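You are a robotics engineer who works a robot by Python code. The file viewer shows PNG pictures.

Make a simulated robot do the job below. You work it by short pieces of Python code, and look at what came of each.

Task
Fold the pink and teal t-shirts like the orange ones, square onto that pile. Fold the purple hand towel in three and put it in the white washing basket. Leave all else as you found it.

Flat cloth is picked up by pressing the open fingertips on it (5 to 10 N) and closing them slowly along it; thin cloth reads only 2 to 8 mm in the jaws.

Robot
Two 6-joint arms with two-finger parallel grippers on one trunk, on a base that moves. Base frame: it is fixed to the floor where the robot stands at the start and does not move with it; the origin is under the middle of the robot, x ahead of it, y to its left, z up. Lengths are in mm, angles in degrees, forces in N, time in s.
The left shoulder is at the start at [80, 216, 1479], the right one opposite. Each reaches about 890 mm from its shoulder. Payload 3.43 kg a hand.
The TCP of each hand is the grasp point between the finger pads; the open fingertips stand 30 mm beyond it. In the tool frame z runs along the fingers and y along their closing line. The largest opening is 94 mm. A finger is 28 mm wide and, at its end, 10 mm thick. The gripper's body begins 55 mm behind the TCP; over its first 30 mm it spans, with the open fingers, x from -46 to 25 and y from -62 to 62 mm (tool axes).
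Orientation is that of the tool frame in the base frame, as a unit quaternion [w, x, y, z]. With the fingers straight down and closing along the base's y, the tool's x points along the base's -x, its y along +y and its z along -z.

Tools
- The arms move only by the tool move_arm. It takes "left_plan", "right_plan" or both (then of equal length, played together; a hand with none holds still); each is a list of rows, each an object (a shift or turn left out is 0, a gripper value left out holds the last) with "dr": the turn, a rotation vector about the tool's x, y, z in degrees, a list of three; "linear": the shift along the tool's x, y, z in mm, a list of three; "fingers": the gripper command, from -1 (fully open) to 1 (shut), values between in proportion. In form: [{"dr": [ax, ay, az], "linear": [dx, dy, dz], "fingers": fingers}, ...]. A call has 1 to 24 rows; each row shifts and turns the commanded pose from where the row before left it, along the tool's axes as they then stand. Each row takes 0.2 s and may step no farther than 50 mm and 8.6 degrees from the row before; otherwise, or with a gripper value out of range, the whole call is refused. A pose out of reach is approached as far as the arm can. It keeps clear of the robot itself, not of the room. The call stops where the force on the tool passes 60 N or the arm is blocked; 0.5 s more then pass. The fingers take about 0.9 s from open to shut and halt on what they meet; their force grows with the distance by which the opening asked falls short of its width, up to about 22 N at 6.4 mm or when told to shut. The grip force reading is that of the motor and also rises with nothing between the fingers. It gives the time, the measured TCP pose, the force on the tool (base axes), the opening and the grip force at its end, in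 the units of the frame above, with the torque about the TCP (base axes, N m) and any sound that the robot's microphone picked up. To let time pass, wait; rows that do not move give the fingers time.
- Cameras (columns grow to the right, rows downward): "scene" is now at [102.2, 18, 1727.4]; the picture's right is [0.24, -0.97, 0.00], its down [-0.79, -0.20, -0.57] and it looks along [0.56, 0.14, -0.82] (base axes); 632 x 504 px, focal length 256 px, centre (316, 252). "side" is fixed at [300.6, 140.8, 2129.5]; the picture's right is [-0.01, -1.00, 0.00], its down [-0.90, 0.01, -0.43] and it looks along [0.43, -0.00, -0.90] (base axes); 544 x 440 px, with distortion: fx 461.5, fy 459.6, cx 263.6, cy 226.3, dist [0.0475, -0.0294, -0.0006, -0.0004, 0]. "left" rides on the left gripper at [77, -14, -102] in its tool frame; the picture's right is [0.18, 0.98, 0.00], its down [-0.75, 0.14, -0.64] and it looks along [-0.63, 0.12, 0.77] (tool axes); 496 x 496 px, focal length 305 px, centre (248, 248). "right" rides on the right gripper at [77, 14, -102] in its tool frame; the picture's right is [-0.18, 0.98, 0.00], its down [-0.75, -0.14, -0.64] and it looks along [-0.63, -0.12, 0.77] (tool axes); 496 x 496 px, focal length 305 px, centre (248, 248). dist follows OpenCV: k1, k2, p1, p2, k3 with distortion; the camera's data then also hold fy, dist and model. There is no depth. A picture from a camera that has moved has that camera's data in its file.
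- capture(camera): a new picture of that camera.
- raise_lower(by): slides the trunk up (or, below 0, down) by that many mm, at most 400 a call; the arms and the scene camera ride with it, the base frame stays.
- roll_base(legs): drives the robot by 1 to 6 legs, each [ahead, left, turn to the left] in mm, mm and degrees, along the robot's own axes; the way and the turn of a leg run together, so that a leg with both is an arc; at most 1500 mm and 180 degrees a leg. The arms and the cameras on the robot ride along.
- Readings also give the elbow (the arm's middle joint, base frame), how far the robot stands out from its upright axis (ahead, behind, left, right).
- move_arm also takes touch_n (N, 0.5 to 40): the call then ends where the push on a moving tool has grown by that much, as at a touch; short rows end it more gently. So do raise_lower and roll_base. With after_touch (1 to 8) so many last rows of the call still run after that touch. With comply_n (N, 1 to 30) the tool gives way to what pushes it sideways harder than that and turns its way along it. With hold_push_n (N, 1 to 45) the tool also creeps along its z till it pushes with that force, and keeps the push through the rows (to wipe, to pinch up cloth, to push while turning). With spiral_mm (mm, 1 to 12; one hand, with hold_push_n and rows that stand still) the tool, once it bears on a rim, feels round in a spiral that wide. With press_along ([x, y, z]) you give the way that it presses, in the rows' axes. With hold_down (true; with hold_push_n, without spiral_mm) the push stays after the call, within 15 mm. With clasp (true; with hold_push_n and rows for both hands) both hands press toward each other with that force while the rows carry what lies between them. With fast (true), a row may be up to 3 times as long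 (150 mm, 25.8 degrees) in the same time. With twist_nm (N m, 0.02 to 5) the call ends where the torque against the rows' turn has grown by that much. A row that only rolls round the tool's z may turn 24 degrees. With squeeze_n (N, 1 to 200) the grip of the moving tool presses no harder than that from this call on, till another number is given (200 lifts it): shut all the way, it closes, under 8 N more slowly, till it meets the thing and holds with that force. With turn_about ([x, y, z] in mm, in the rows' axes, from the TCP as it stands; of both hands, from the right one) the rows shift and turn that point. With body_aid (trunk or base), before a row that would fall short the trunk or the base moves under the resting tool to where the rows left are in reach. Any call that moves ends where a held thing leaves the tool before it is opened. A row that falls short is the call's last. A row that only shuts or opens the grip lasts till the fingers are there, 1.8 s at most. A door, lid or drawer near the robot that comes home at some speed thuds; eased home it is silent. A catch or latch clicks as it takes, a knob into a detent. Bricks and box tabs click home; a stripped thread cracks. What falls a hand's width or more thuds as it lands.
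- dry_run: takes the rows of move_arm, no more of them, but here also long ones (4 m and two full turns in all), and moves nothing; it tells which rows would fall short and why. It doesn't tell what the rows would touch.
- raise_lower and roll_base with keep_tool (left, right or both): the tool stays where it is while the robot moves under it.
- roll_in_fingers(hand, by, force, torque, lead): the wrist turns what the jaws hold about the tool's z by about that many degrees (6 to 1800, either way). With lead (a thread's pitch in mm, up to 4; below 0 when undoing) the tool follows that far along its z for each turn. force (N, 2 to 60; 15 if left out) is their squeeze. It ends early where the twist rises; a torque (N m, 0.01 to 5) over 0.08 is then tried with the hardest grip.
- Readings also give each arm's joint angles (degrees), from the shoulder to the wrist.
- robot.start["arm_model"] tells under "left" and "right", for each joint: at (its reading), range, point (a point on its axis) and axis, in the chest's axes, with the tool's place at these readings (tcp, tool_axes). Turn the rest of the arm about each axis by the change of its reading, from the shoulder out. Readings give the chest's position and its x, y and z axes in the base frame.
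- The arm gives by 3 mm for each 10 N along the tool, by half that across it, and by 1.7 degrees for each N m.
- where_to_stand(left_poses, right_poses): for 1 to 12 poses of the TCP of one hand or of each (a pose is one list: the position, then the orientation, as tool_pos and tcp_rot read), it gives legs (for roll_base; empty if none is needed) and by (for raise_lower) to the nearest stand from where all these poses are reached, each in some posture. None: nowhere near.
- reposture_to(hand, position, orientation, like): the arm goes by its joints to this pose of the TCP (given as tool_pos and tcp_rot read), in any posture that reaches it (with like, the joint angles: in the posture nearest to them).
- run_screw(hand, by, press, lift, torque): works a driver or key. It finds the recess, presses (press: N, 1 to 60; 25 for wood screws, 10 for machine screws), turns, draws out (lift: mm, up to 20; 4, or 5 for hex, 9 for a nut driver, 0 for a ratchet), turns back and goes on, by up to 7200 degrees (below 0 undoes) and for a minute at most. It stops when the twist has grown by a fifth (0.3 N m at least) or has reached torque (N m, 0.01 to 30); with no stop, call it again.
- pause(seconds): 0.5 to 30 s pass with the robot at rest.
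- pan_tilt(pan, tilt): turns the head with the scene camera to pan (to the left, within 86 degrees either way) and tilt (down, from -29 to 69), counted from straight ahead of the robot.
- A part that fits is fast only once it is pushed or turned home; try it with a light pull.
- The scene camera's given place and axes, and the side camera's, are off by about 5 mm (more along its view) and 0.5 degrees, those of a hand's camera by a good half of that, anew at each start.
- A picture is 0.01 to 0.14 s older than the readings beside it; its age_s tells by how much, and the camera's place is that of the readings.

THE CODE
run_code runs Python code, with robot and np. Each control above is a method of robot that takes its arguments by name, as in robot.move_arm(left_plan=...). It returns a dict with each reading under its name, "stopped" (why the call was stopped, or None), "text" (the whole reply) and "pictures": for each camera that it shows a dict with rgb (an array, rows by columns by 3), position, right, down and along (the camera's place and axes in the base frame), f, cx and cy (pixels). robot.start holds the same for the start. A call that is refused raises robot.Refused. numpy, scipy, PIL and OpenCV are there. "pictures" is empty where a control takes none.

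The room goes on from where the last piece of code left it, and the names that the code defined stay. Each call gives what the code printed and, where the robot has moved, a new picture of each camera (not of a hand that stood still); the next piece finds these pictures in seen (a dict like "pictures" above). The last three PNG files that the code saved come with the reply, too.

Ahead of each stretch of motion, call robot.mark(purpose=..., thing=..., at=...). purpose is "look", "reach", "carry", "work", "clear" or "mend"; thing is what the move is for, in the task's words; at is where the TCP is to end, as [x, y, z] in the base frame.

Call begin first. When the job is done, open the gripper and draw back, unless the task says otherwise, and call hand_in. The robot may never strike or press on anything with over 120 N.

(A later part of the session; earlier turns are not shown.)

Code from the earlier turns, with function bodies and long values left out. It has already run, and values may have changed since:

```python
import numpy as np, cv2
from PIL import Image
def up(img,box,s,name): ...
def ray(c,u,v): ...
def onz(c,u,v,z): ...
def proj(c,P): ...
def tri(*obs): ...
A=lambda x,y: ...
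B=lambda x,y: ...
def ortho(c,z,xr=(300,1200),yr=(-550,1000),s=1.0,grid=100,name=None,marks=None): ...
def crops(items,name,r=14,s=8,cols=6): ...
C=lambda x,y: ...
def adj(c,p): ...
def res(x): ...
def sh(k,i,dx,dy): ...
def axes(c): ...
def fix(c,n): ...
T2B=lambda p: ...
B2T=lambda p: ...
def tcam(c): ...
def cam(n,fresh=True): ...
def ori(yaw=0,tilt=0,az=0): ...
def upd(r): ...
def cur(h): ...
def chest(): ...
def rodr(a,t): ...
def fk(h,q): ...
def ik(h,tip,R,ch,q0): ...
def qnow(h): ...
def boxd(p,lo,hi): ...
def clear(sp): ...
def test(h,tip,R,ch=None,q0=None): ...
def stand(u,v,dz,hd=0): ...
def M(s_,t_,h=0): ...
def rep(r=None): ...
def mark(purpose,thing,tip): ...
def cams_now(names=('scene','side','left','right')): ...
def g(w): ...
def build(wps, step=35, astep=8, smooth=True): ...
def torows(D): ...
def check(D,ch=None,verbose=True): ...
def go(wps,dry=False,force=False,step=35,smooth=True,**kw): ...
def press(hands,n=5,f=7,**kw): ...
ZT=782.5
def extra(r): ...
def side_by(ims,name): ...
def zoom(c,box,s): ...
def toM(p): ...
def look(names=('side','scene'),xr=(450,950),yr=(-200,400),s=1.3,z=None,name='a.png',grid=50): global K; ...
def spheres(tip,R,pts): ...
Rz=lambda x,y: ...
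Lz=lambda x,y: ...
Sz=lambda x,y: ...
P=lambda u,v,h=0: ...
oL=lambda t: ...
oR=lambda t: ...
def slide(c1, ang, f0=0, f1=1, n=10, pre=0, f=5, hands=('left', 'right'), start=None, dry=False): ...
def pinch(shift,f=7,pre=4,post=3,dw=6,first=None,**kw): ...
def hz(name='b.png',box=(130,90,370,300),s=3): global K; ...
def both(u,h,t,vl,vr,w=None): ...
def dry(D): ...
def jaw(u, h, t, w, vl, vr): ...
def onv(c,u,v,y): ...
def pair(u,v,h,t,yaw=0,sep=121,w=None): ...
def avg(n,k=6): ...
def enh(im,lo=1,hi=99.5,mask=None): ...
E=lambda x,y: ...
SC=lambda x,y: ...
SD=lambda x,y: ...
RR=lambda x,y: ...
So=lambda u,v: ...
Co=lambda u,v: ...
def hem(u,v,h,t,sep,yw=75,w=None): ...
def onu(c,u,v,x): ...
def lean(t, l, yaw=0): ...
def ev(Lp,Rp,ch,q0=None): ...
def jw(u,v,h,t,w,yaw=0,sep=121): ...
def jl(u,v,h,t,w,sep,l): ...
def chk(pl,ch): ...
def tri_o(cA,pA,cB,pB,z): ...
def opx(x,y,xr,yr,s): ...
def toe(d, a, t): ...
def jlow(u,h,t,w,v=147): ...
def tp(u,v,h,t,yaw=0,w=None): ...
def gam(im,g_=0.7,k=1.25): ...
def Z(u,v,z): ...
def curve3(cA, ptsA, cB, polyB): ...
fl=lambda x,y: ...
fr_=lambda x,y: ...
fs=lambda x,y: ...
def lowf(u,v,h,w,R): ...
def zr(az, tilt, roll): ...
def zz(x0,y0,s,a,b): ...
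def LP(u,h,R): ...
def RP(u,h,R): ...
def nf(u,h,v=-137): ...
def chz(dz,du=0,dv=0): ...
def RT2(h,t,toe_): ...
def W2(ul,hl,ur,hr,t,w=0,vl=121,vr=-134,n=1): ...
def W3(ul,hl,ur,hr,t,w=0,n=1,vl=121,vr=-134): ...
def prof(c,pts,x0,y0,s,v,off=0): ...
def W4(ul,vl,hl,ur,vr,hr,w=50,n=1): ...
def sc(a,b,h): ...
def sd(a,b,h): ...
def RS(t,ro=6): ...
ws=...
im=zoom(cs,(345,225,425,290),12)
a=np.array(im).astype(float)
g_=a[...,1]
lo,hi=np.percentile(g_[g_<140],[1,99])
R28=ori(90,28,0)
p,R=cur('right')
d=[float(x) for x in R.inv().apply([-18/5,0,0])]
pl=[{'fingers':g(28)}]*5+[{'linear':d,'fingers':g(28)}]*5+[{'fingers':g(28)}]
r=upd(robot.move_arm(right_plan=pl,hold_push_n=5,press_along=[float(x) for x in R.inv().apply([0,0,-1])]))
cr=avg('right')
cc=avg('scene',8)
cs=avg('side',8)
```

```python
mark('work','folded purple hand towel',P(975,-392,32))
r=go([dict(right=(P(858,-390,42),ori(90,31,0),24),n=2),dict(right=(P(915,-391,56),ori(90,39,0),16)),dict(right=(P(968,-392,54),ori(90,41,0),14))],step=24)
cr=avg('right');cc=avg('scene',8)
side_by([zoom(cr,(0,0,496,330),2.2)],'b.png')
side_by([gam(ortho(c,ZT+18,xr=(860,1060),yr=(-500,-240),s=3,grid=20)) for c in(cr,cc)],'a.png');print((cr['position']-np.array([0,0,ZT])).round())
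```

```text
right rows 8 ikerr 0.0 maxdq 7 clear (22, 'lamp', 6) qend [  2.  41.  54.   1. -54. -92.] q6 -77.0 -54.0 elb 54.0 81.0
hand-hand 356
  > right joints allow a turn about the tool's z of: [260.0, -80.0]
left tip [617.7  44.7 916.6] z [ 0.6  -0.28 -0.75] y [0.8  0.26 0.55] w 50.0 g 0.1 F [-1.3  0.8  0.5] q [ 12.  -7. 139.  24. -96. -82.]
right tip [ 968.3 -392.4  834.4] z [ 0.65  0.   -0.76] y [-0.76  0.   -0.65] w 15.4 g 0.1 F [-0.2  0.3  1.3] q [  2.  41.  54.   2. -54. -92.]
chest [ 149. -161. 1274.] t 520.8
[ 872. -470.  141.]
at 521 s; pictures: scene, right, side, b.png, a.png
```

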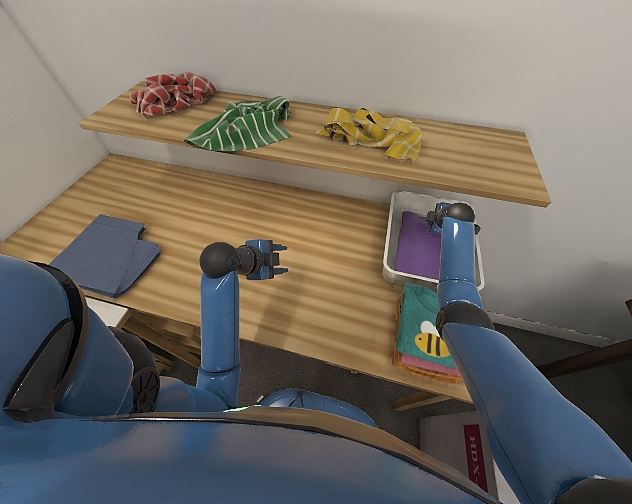

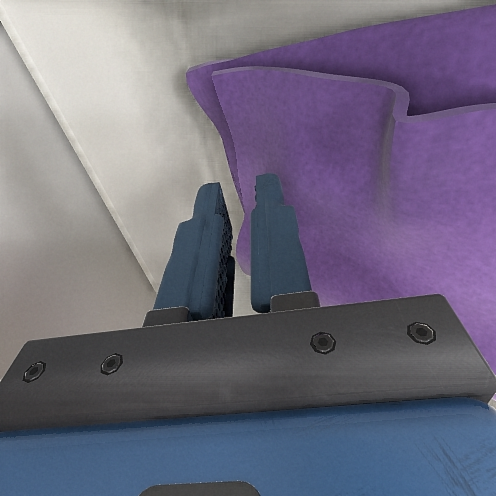

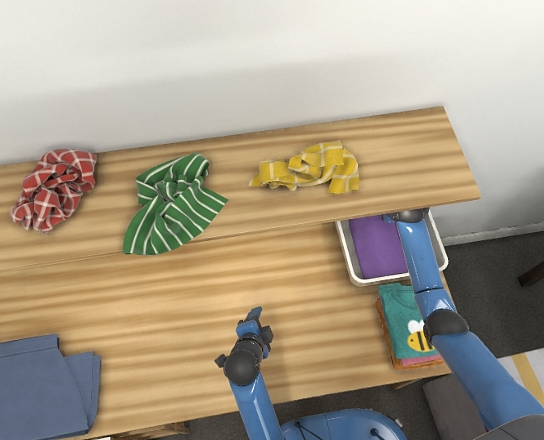

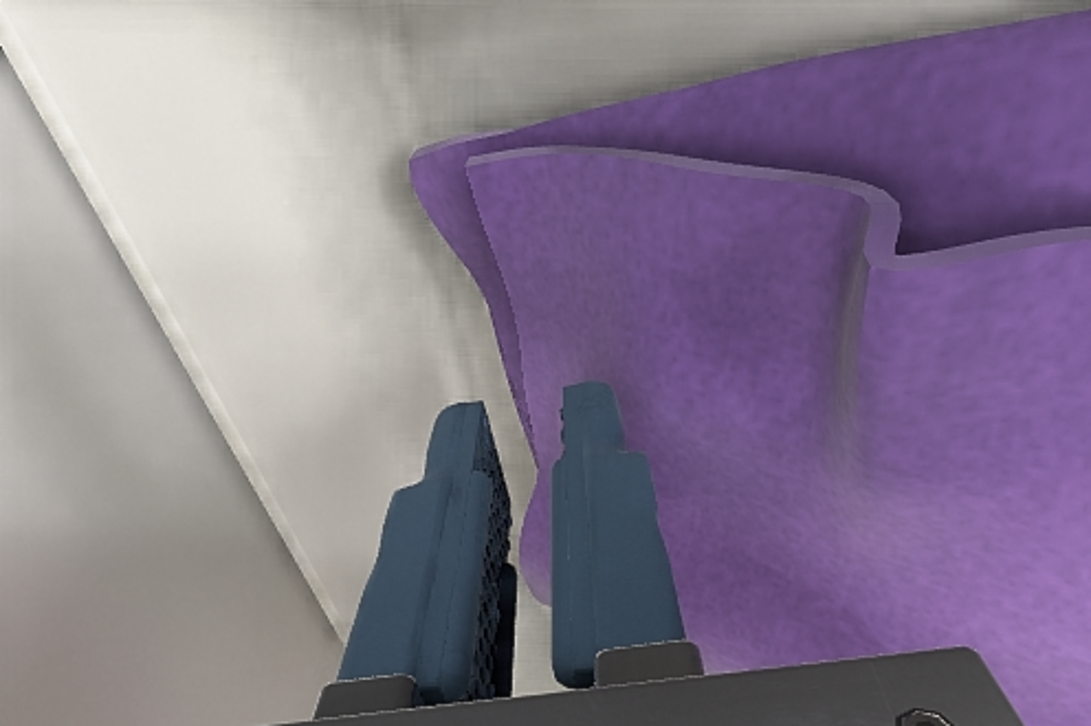

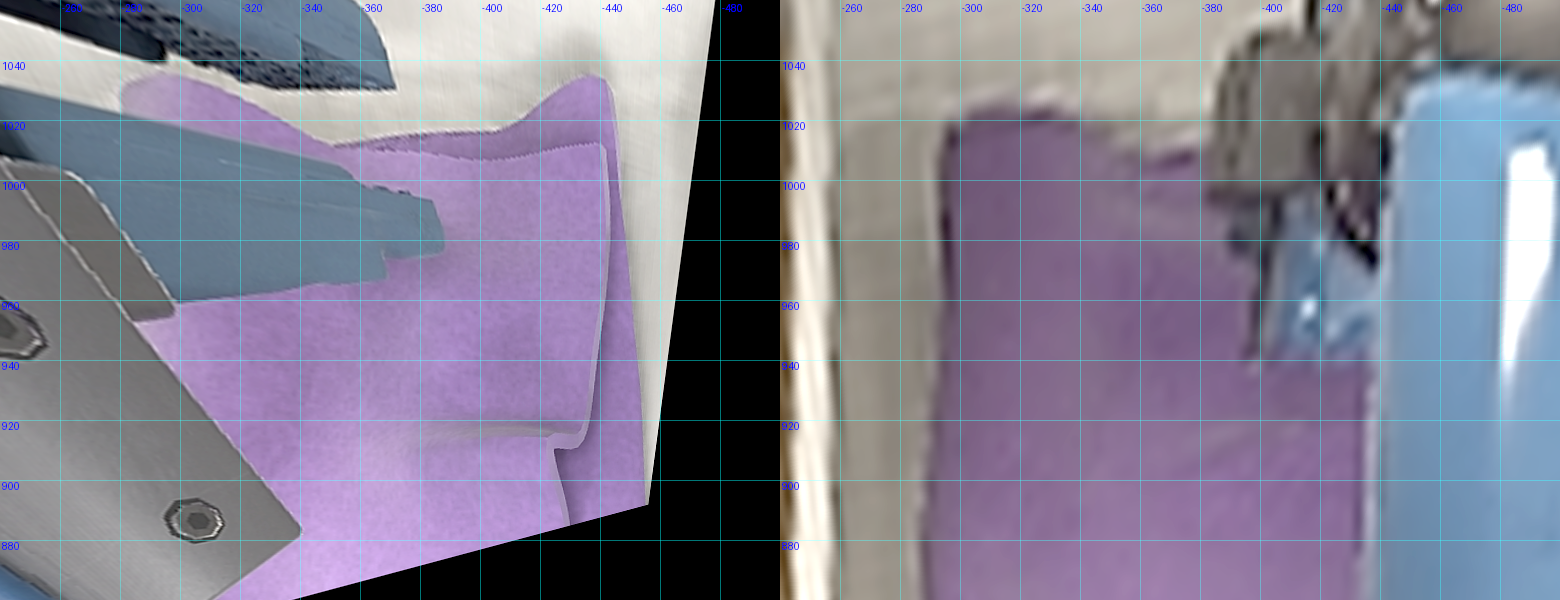

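```python
mark('work','folded purple hand towel',P(996,-422,32))
ws=[dict(right=(P(972,-419,46),RS(42,7),14),n=2),dict(right=(P(979,-421,32.5),RS(43,7),14),n=2),dict(right=(P(996,-423,32),RS(43,7),14),n=3),dict(right=(P(994,-420,50),RS(44,6),14),n=2)]
r=go(ws,step=20,smooth=False)
cr=avg('right');cc=avg('scene',8)
side_by([zoom(cr,(0,0,496,330),2.2)],'b.png')
side_by([gam(ortho(c,ZT+18,xr=(860,1060),yr=(-500,-240),s=3,grid=20)) for c in(cr,cc)],'a.png')
```

```text
right rows 9 ikerr 0.0 maxdq 4 clear (17, 'bright', 7) qend [  3.  46.  43.  -4. -44. -93.] q6 -54.0 -40.0 elb 35.0 54.0
hand-hand 358
  > right joints allow a turn about the tool's z of: [260.0, -80.0]
left tip [617.4  44.8 916.7] z [ 0.6  -0.28 -0.75] y [0.8  0.26 0.55] w 50.0 g 0.0 F [-0.7  0.9  0.3] q [ 12.  -7. 139.  24. -96. -82.]
right tip [ 993.7 -419.5  832.8] z [ 0.69 -0.08 -0.72] y [-0.72 -0.07 -0.69] w 15.4 g 0.1 F [-1.1  0.8  0.2] q [  3.  46.  43.  -4. -44. -93.]
chest [ 149. -161. 1274.] t 523.1
at 523 s; pictures: scene, right, side, b.png, a.png
```

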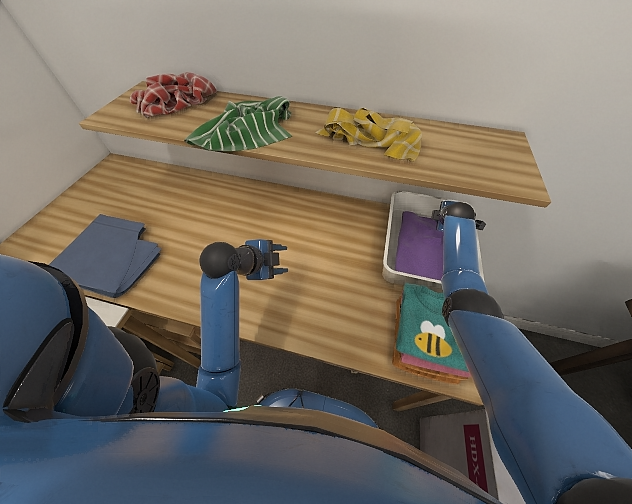

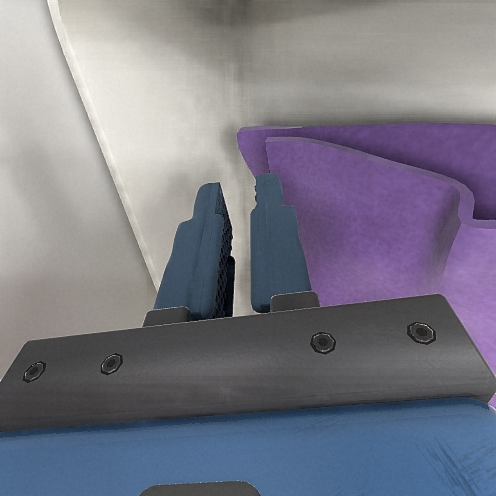

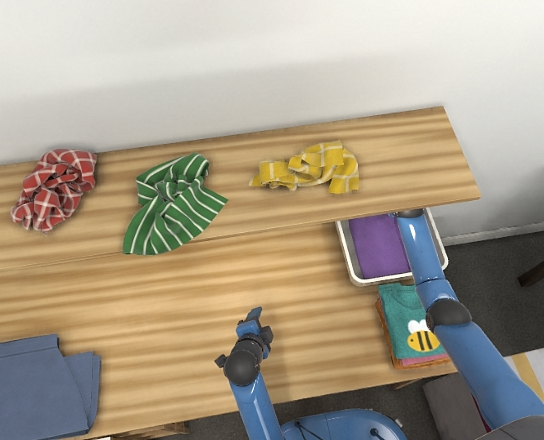

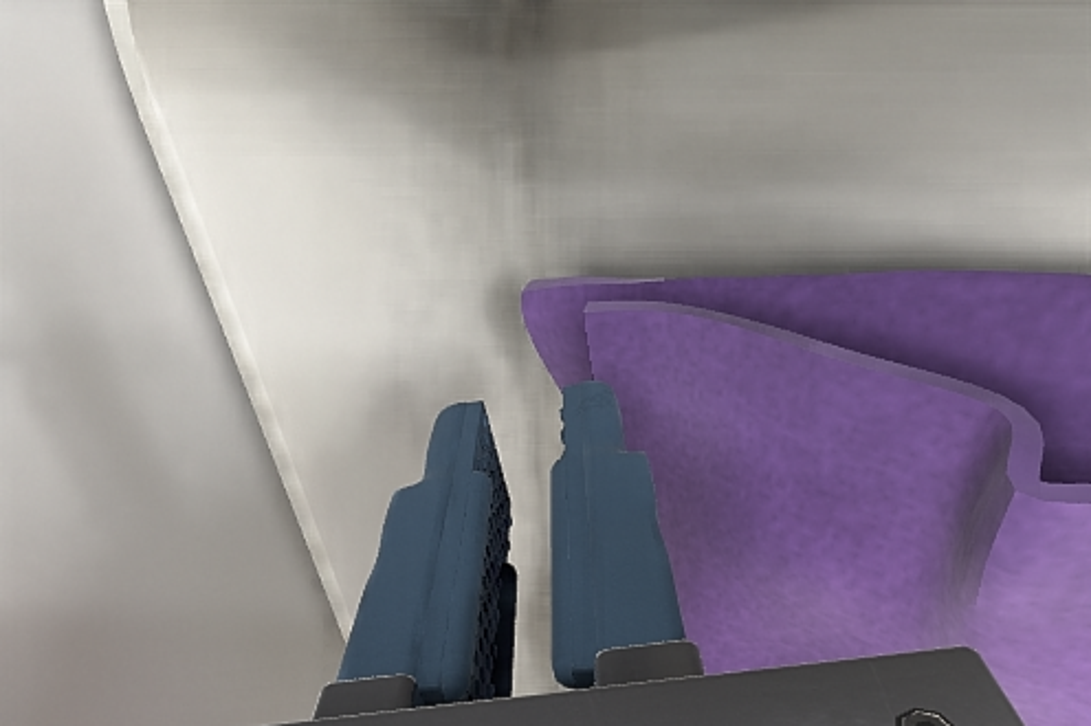

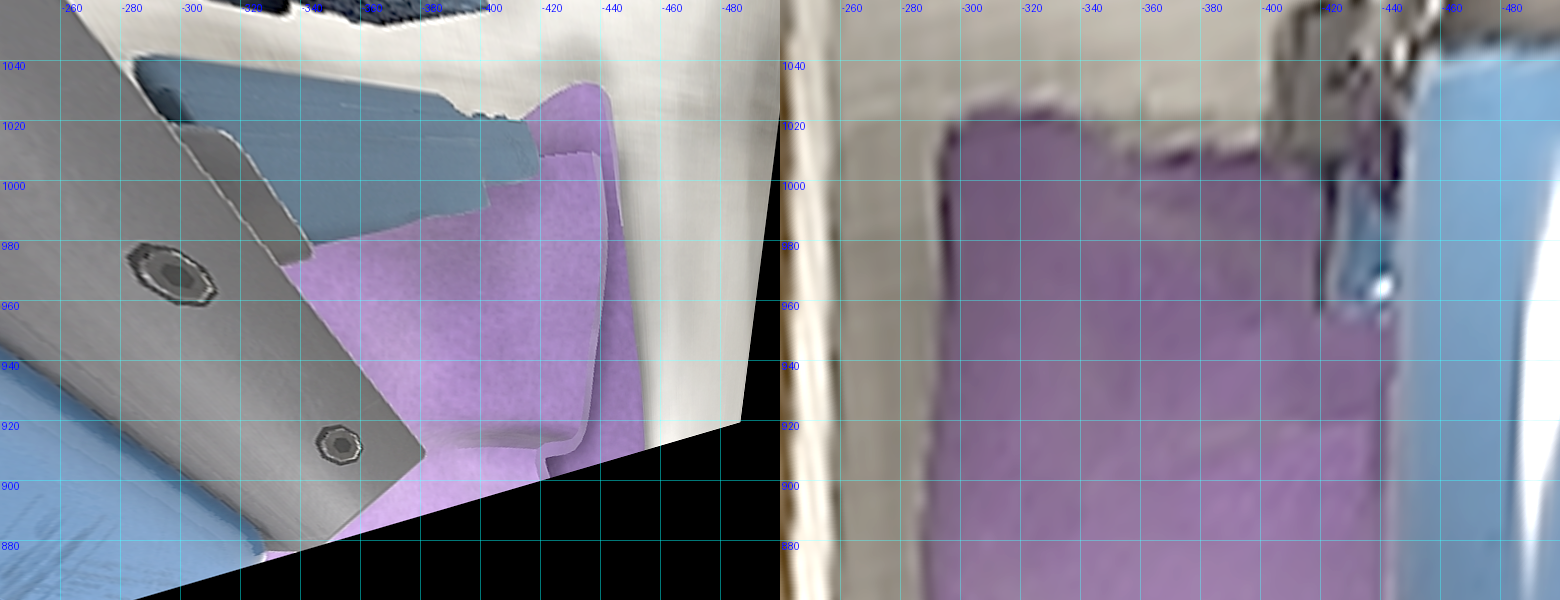

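```python
mark('clear','folded purple hand towel',P(700,-330,290))
ws=[dict(right=(P(915,-392,82),ori(90,46,0),30)),dict(right=(P(840,-376,150),ori(90,51,0),50)),dict(right=(P(770,-360,205),ori(90,54,0),70)),dict(right=(P(710,-335,262),ori(90,54,0),90),left=(None,None,90))]
r=go(ws,step=35)
r=upd(robot.raise_lower(by=80));extra(r)
mark('clear','folded purple hand towel',P(560,-175,342))
r=upd(robot.roll_base(legs=[[-150,160,0]]));extra(r);rep(r)
cs=avg('side',8);cc=avg('scene',8)
side_by([gam(zoom(cs,(320,180,490,385),4.5)),gam(zoom(cc,(390,165,540,345),5.1))],'a.png')
side_by([gam(ortho(c,ZT+z,xr=xr,yr=(-550,-220),s=2.2,grid=20)) for c,z,xr in((cc,18,(680,1060)),(cs,100,(400,780)))],'b.png')
```

```text
left rows 12 ikerr 0.0 maxdq 0 clear (161, 'table', 0) qend [ 12.  -7. 139.  24. -96. -82.] q6 -96.0 -96.0 elb 139.0 139.0
right rows 12 ikerr 0.0 maxdq 15 clear (19, 'lamp', 6) qend [ -8.  11. 140.  -7. -97. -86.] q6 -97.0 -44.0 elb 43.0 140.0
hand-hand 329
  > left joints allow a turn about the tool's z of: [90.0, -250.0]
  > right joints allow a turn about the tool's z of: [250.0, -80.0]
left tip [617.4  44.8 916.2] z [ 0.6  -0.28 -0.75] y [0.8  0.26 0.55] w 89.6 g 0.0 F [0.6 0.3 0.3] q [ 12.  -7. 138.  24. -96. -82.]
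right tip [ 709.3 -337.  1044.4] z [ 0.81  0.   -0.59] y [-0.59 -0.   -0.81] w 90.3 g 0.1 F [-1.   0.1  0.6] q [ -7.  10. 140.  -6. -96. -86.]
chest [ 149. -161. 1274.] t 525.9
left tip [465.4 209.6 996.6] z [ 0.6  -0.28 -0.75] y [0.8  0.26 0.55] w 89.6 g 0.0 F [-0.2  0.8  2.5] q [ 12.  -7. 139.  24. -96. -82.]
right tip [ 557.8 -173.  1124.9] z [ 0.81  0.01 -0.59] y [-0.59  0.   -0.81] w 90.3 g 0.0 F [-0.3  0.7  1.3] q [ -7.  11. 140.  -6. -96. -86.]
chest [  -3.    4. 1354.] t 529.9
at 530 s; pictures: scene, right, left, side, a.png, b.png
```

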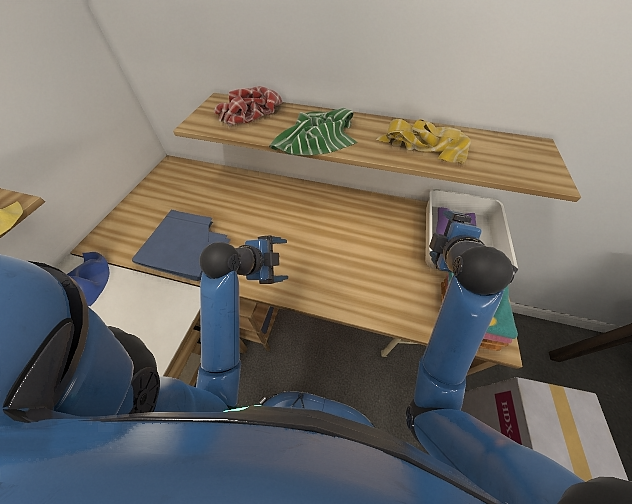

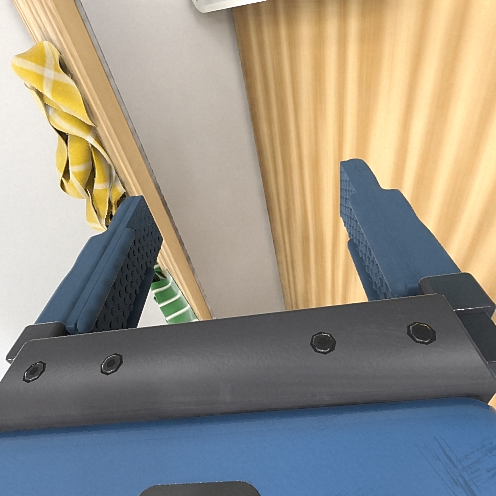

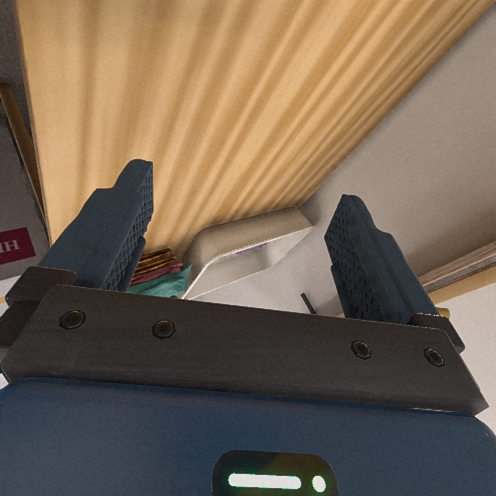

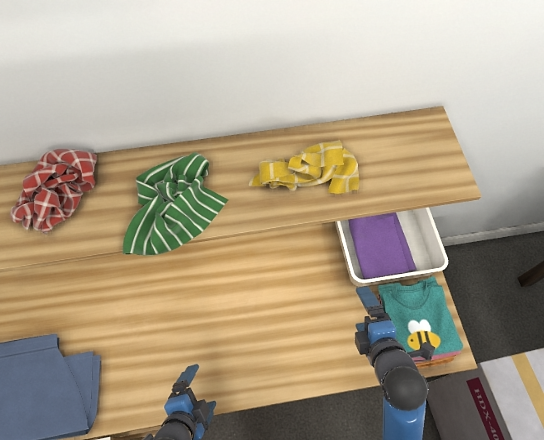

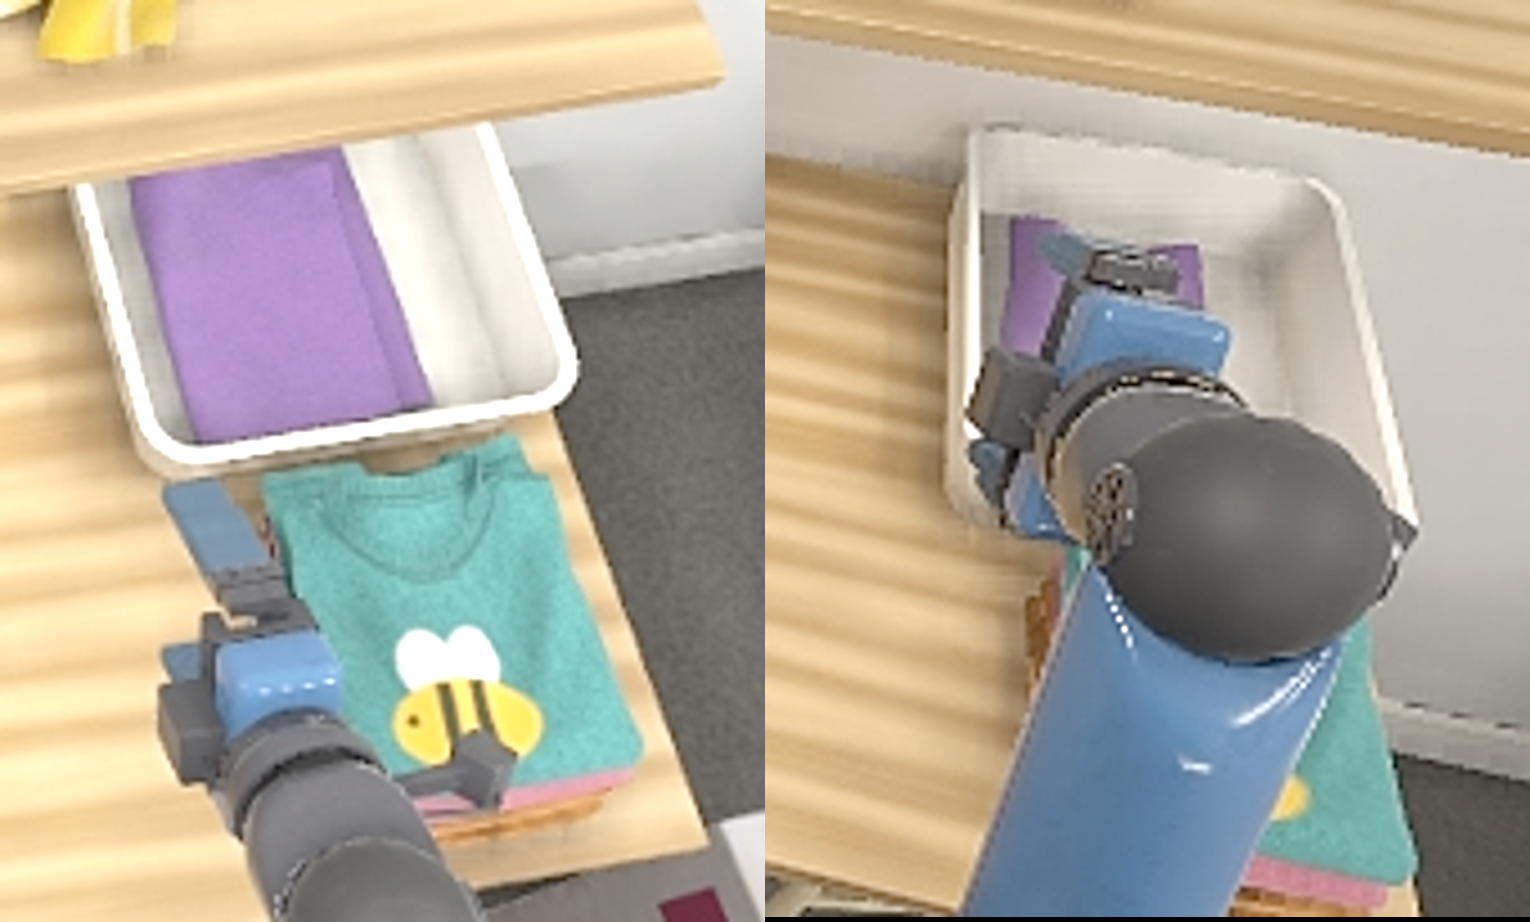

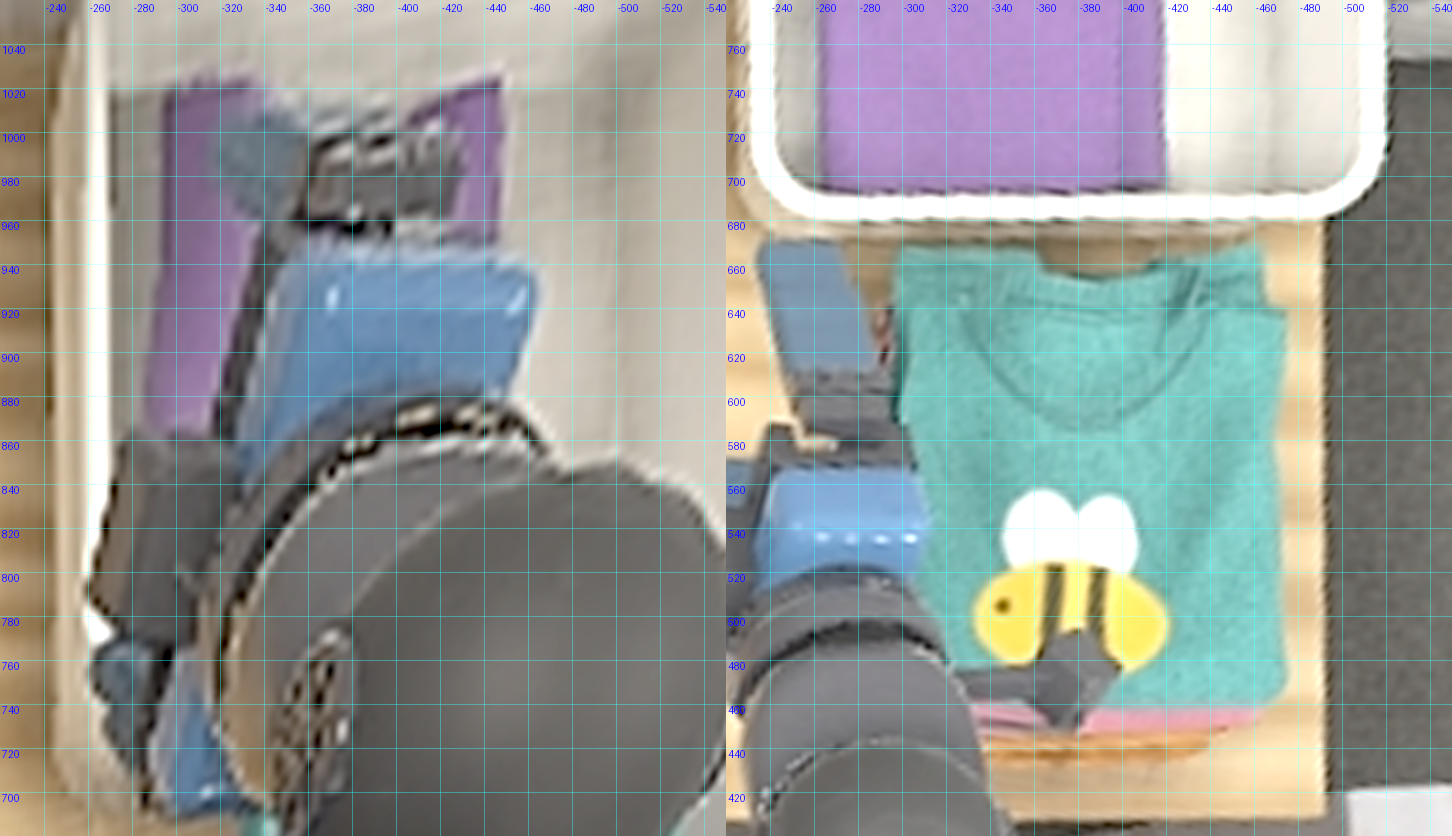

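```python
s0=robot.start['pictures']['side']['rgb'];s1=cs['rgb']
d=np.clip(np.abs(s0.astype(int)-s1.astype(int)).sum(2)*2,0,255).astype(np.uint8)
side_by([Image.fromarray(s0),Image.fromarray(s1),Image.fromarray(d).convert('RGB')],'a.png')
```

```text
at 530 s; pictures: a.png
```

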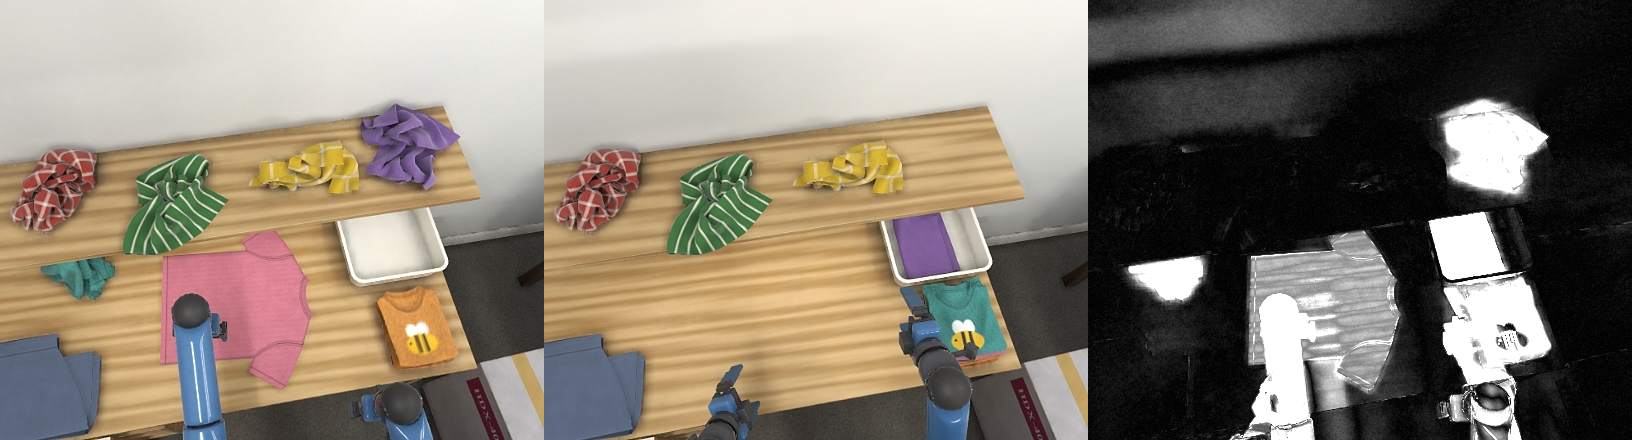

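Request:
hand_in()

```text
Handed in.
```

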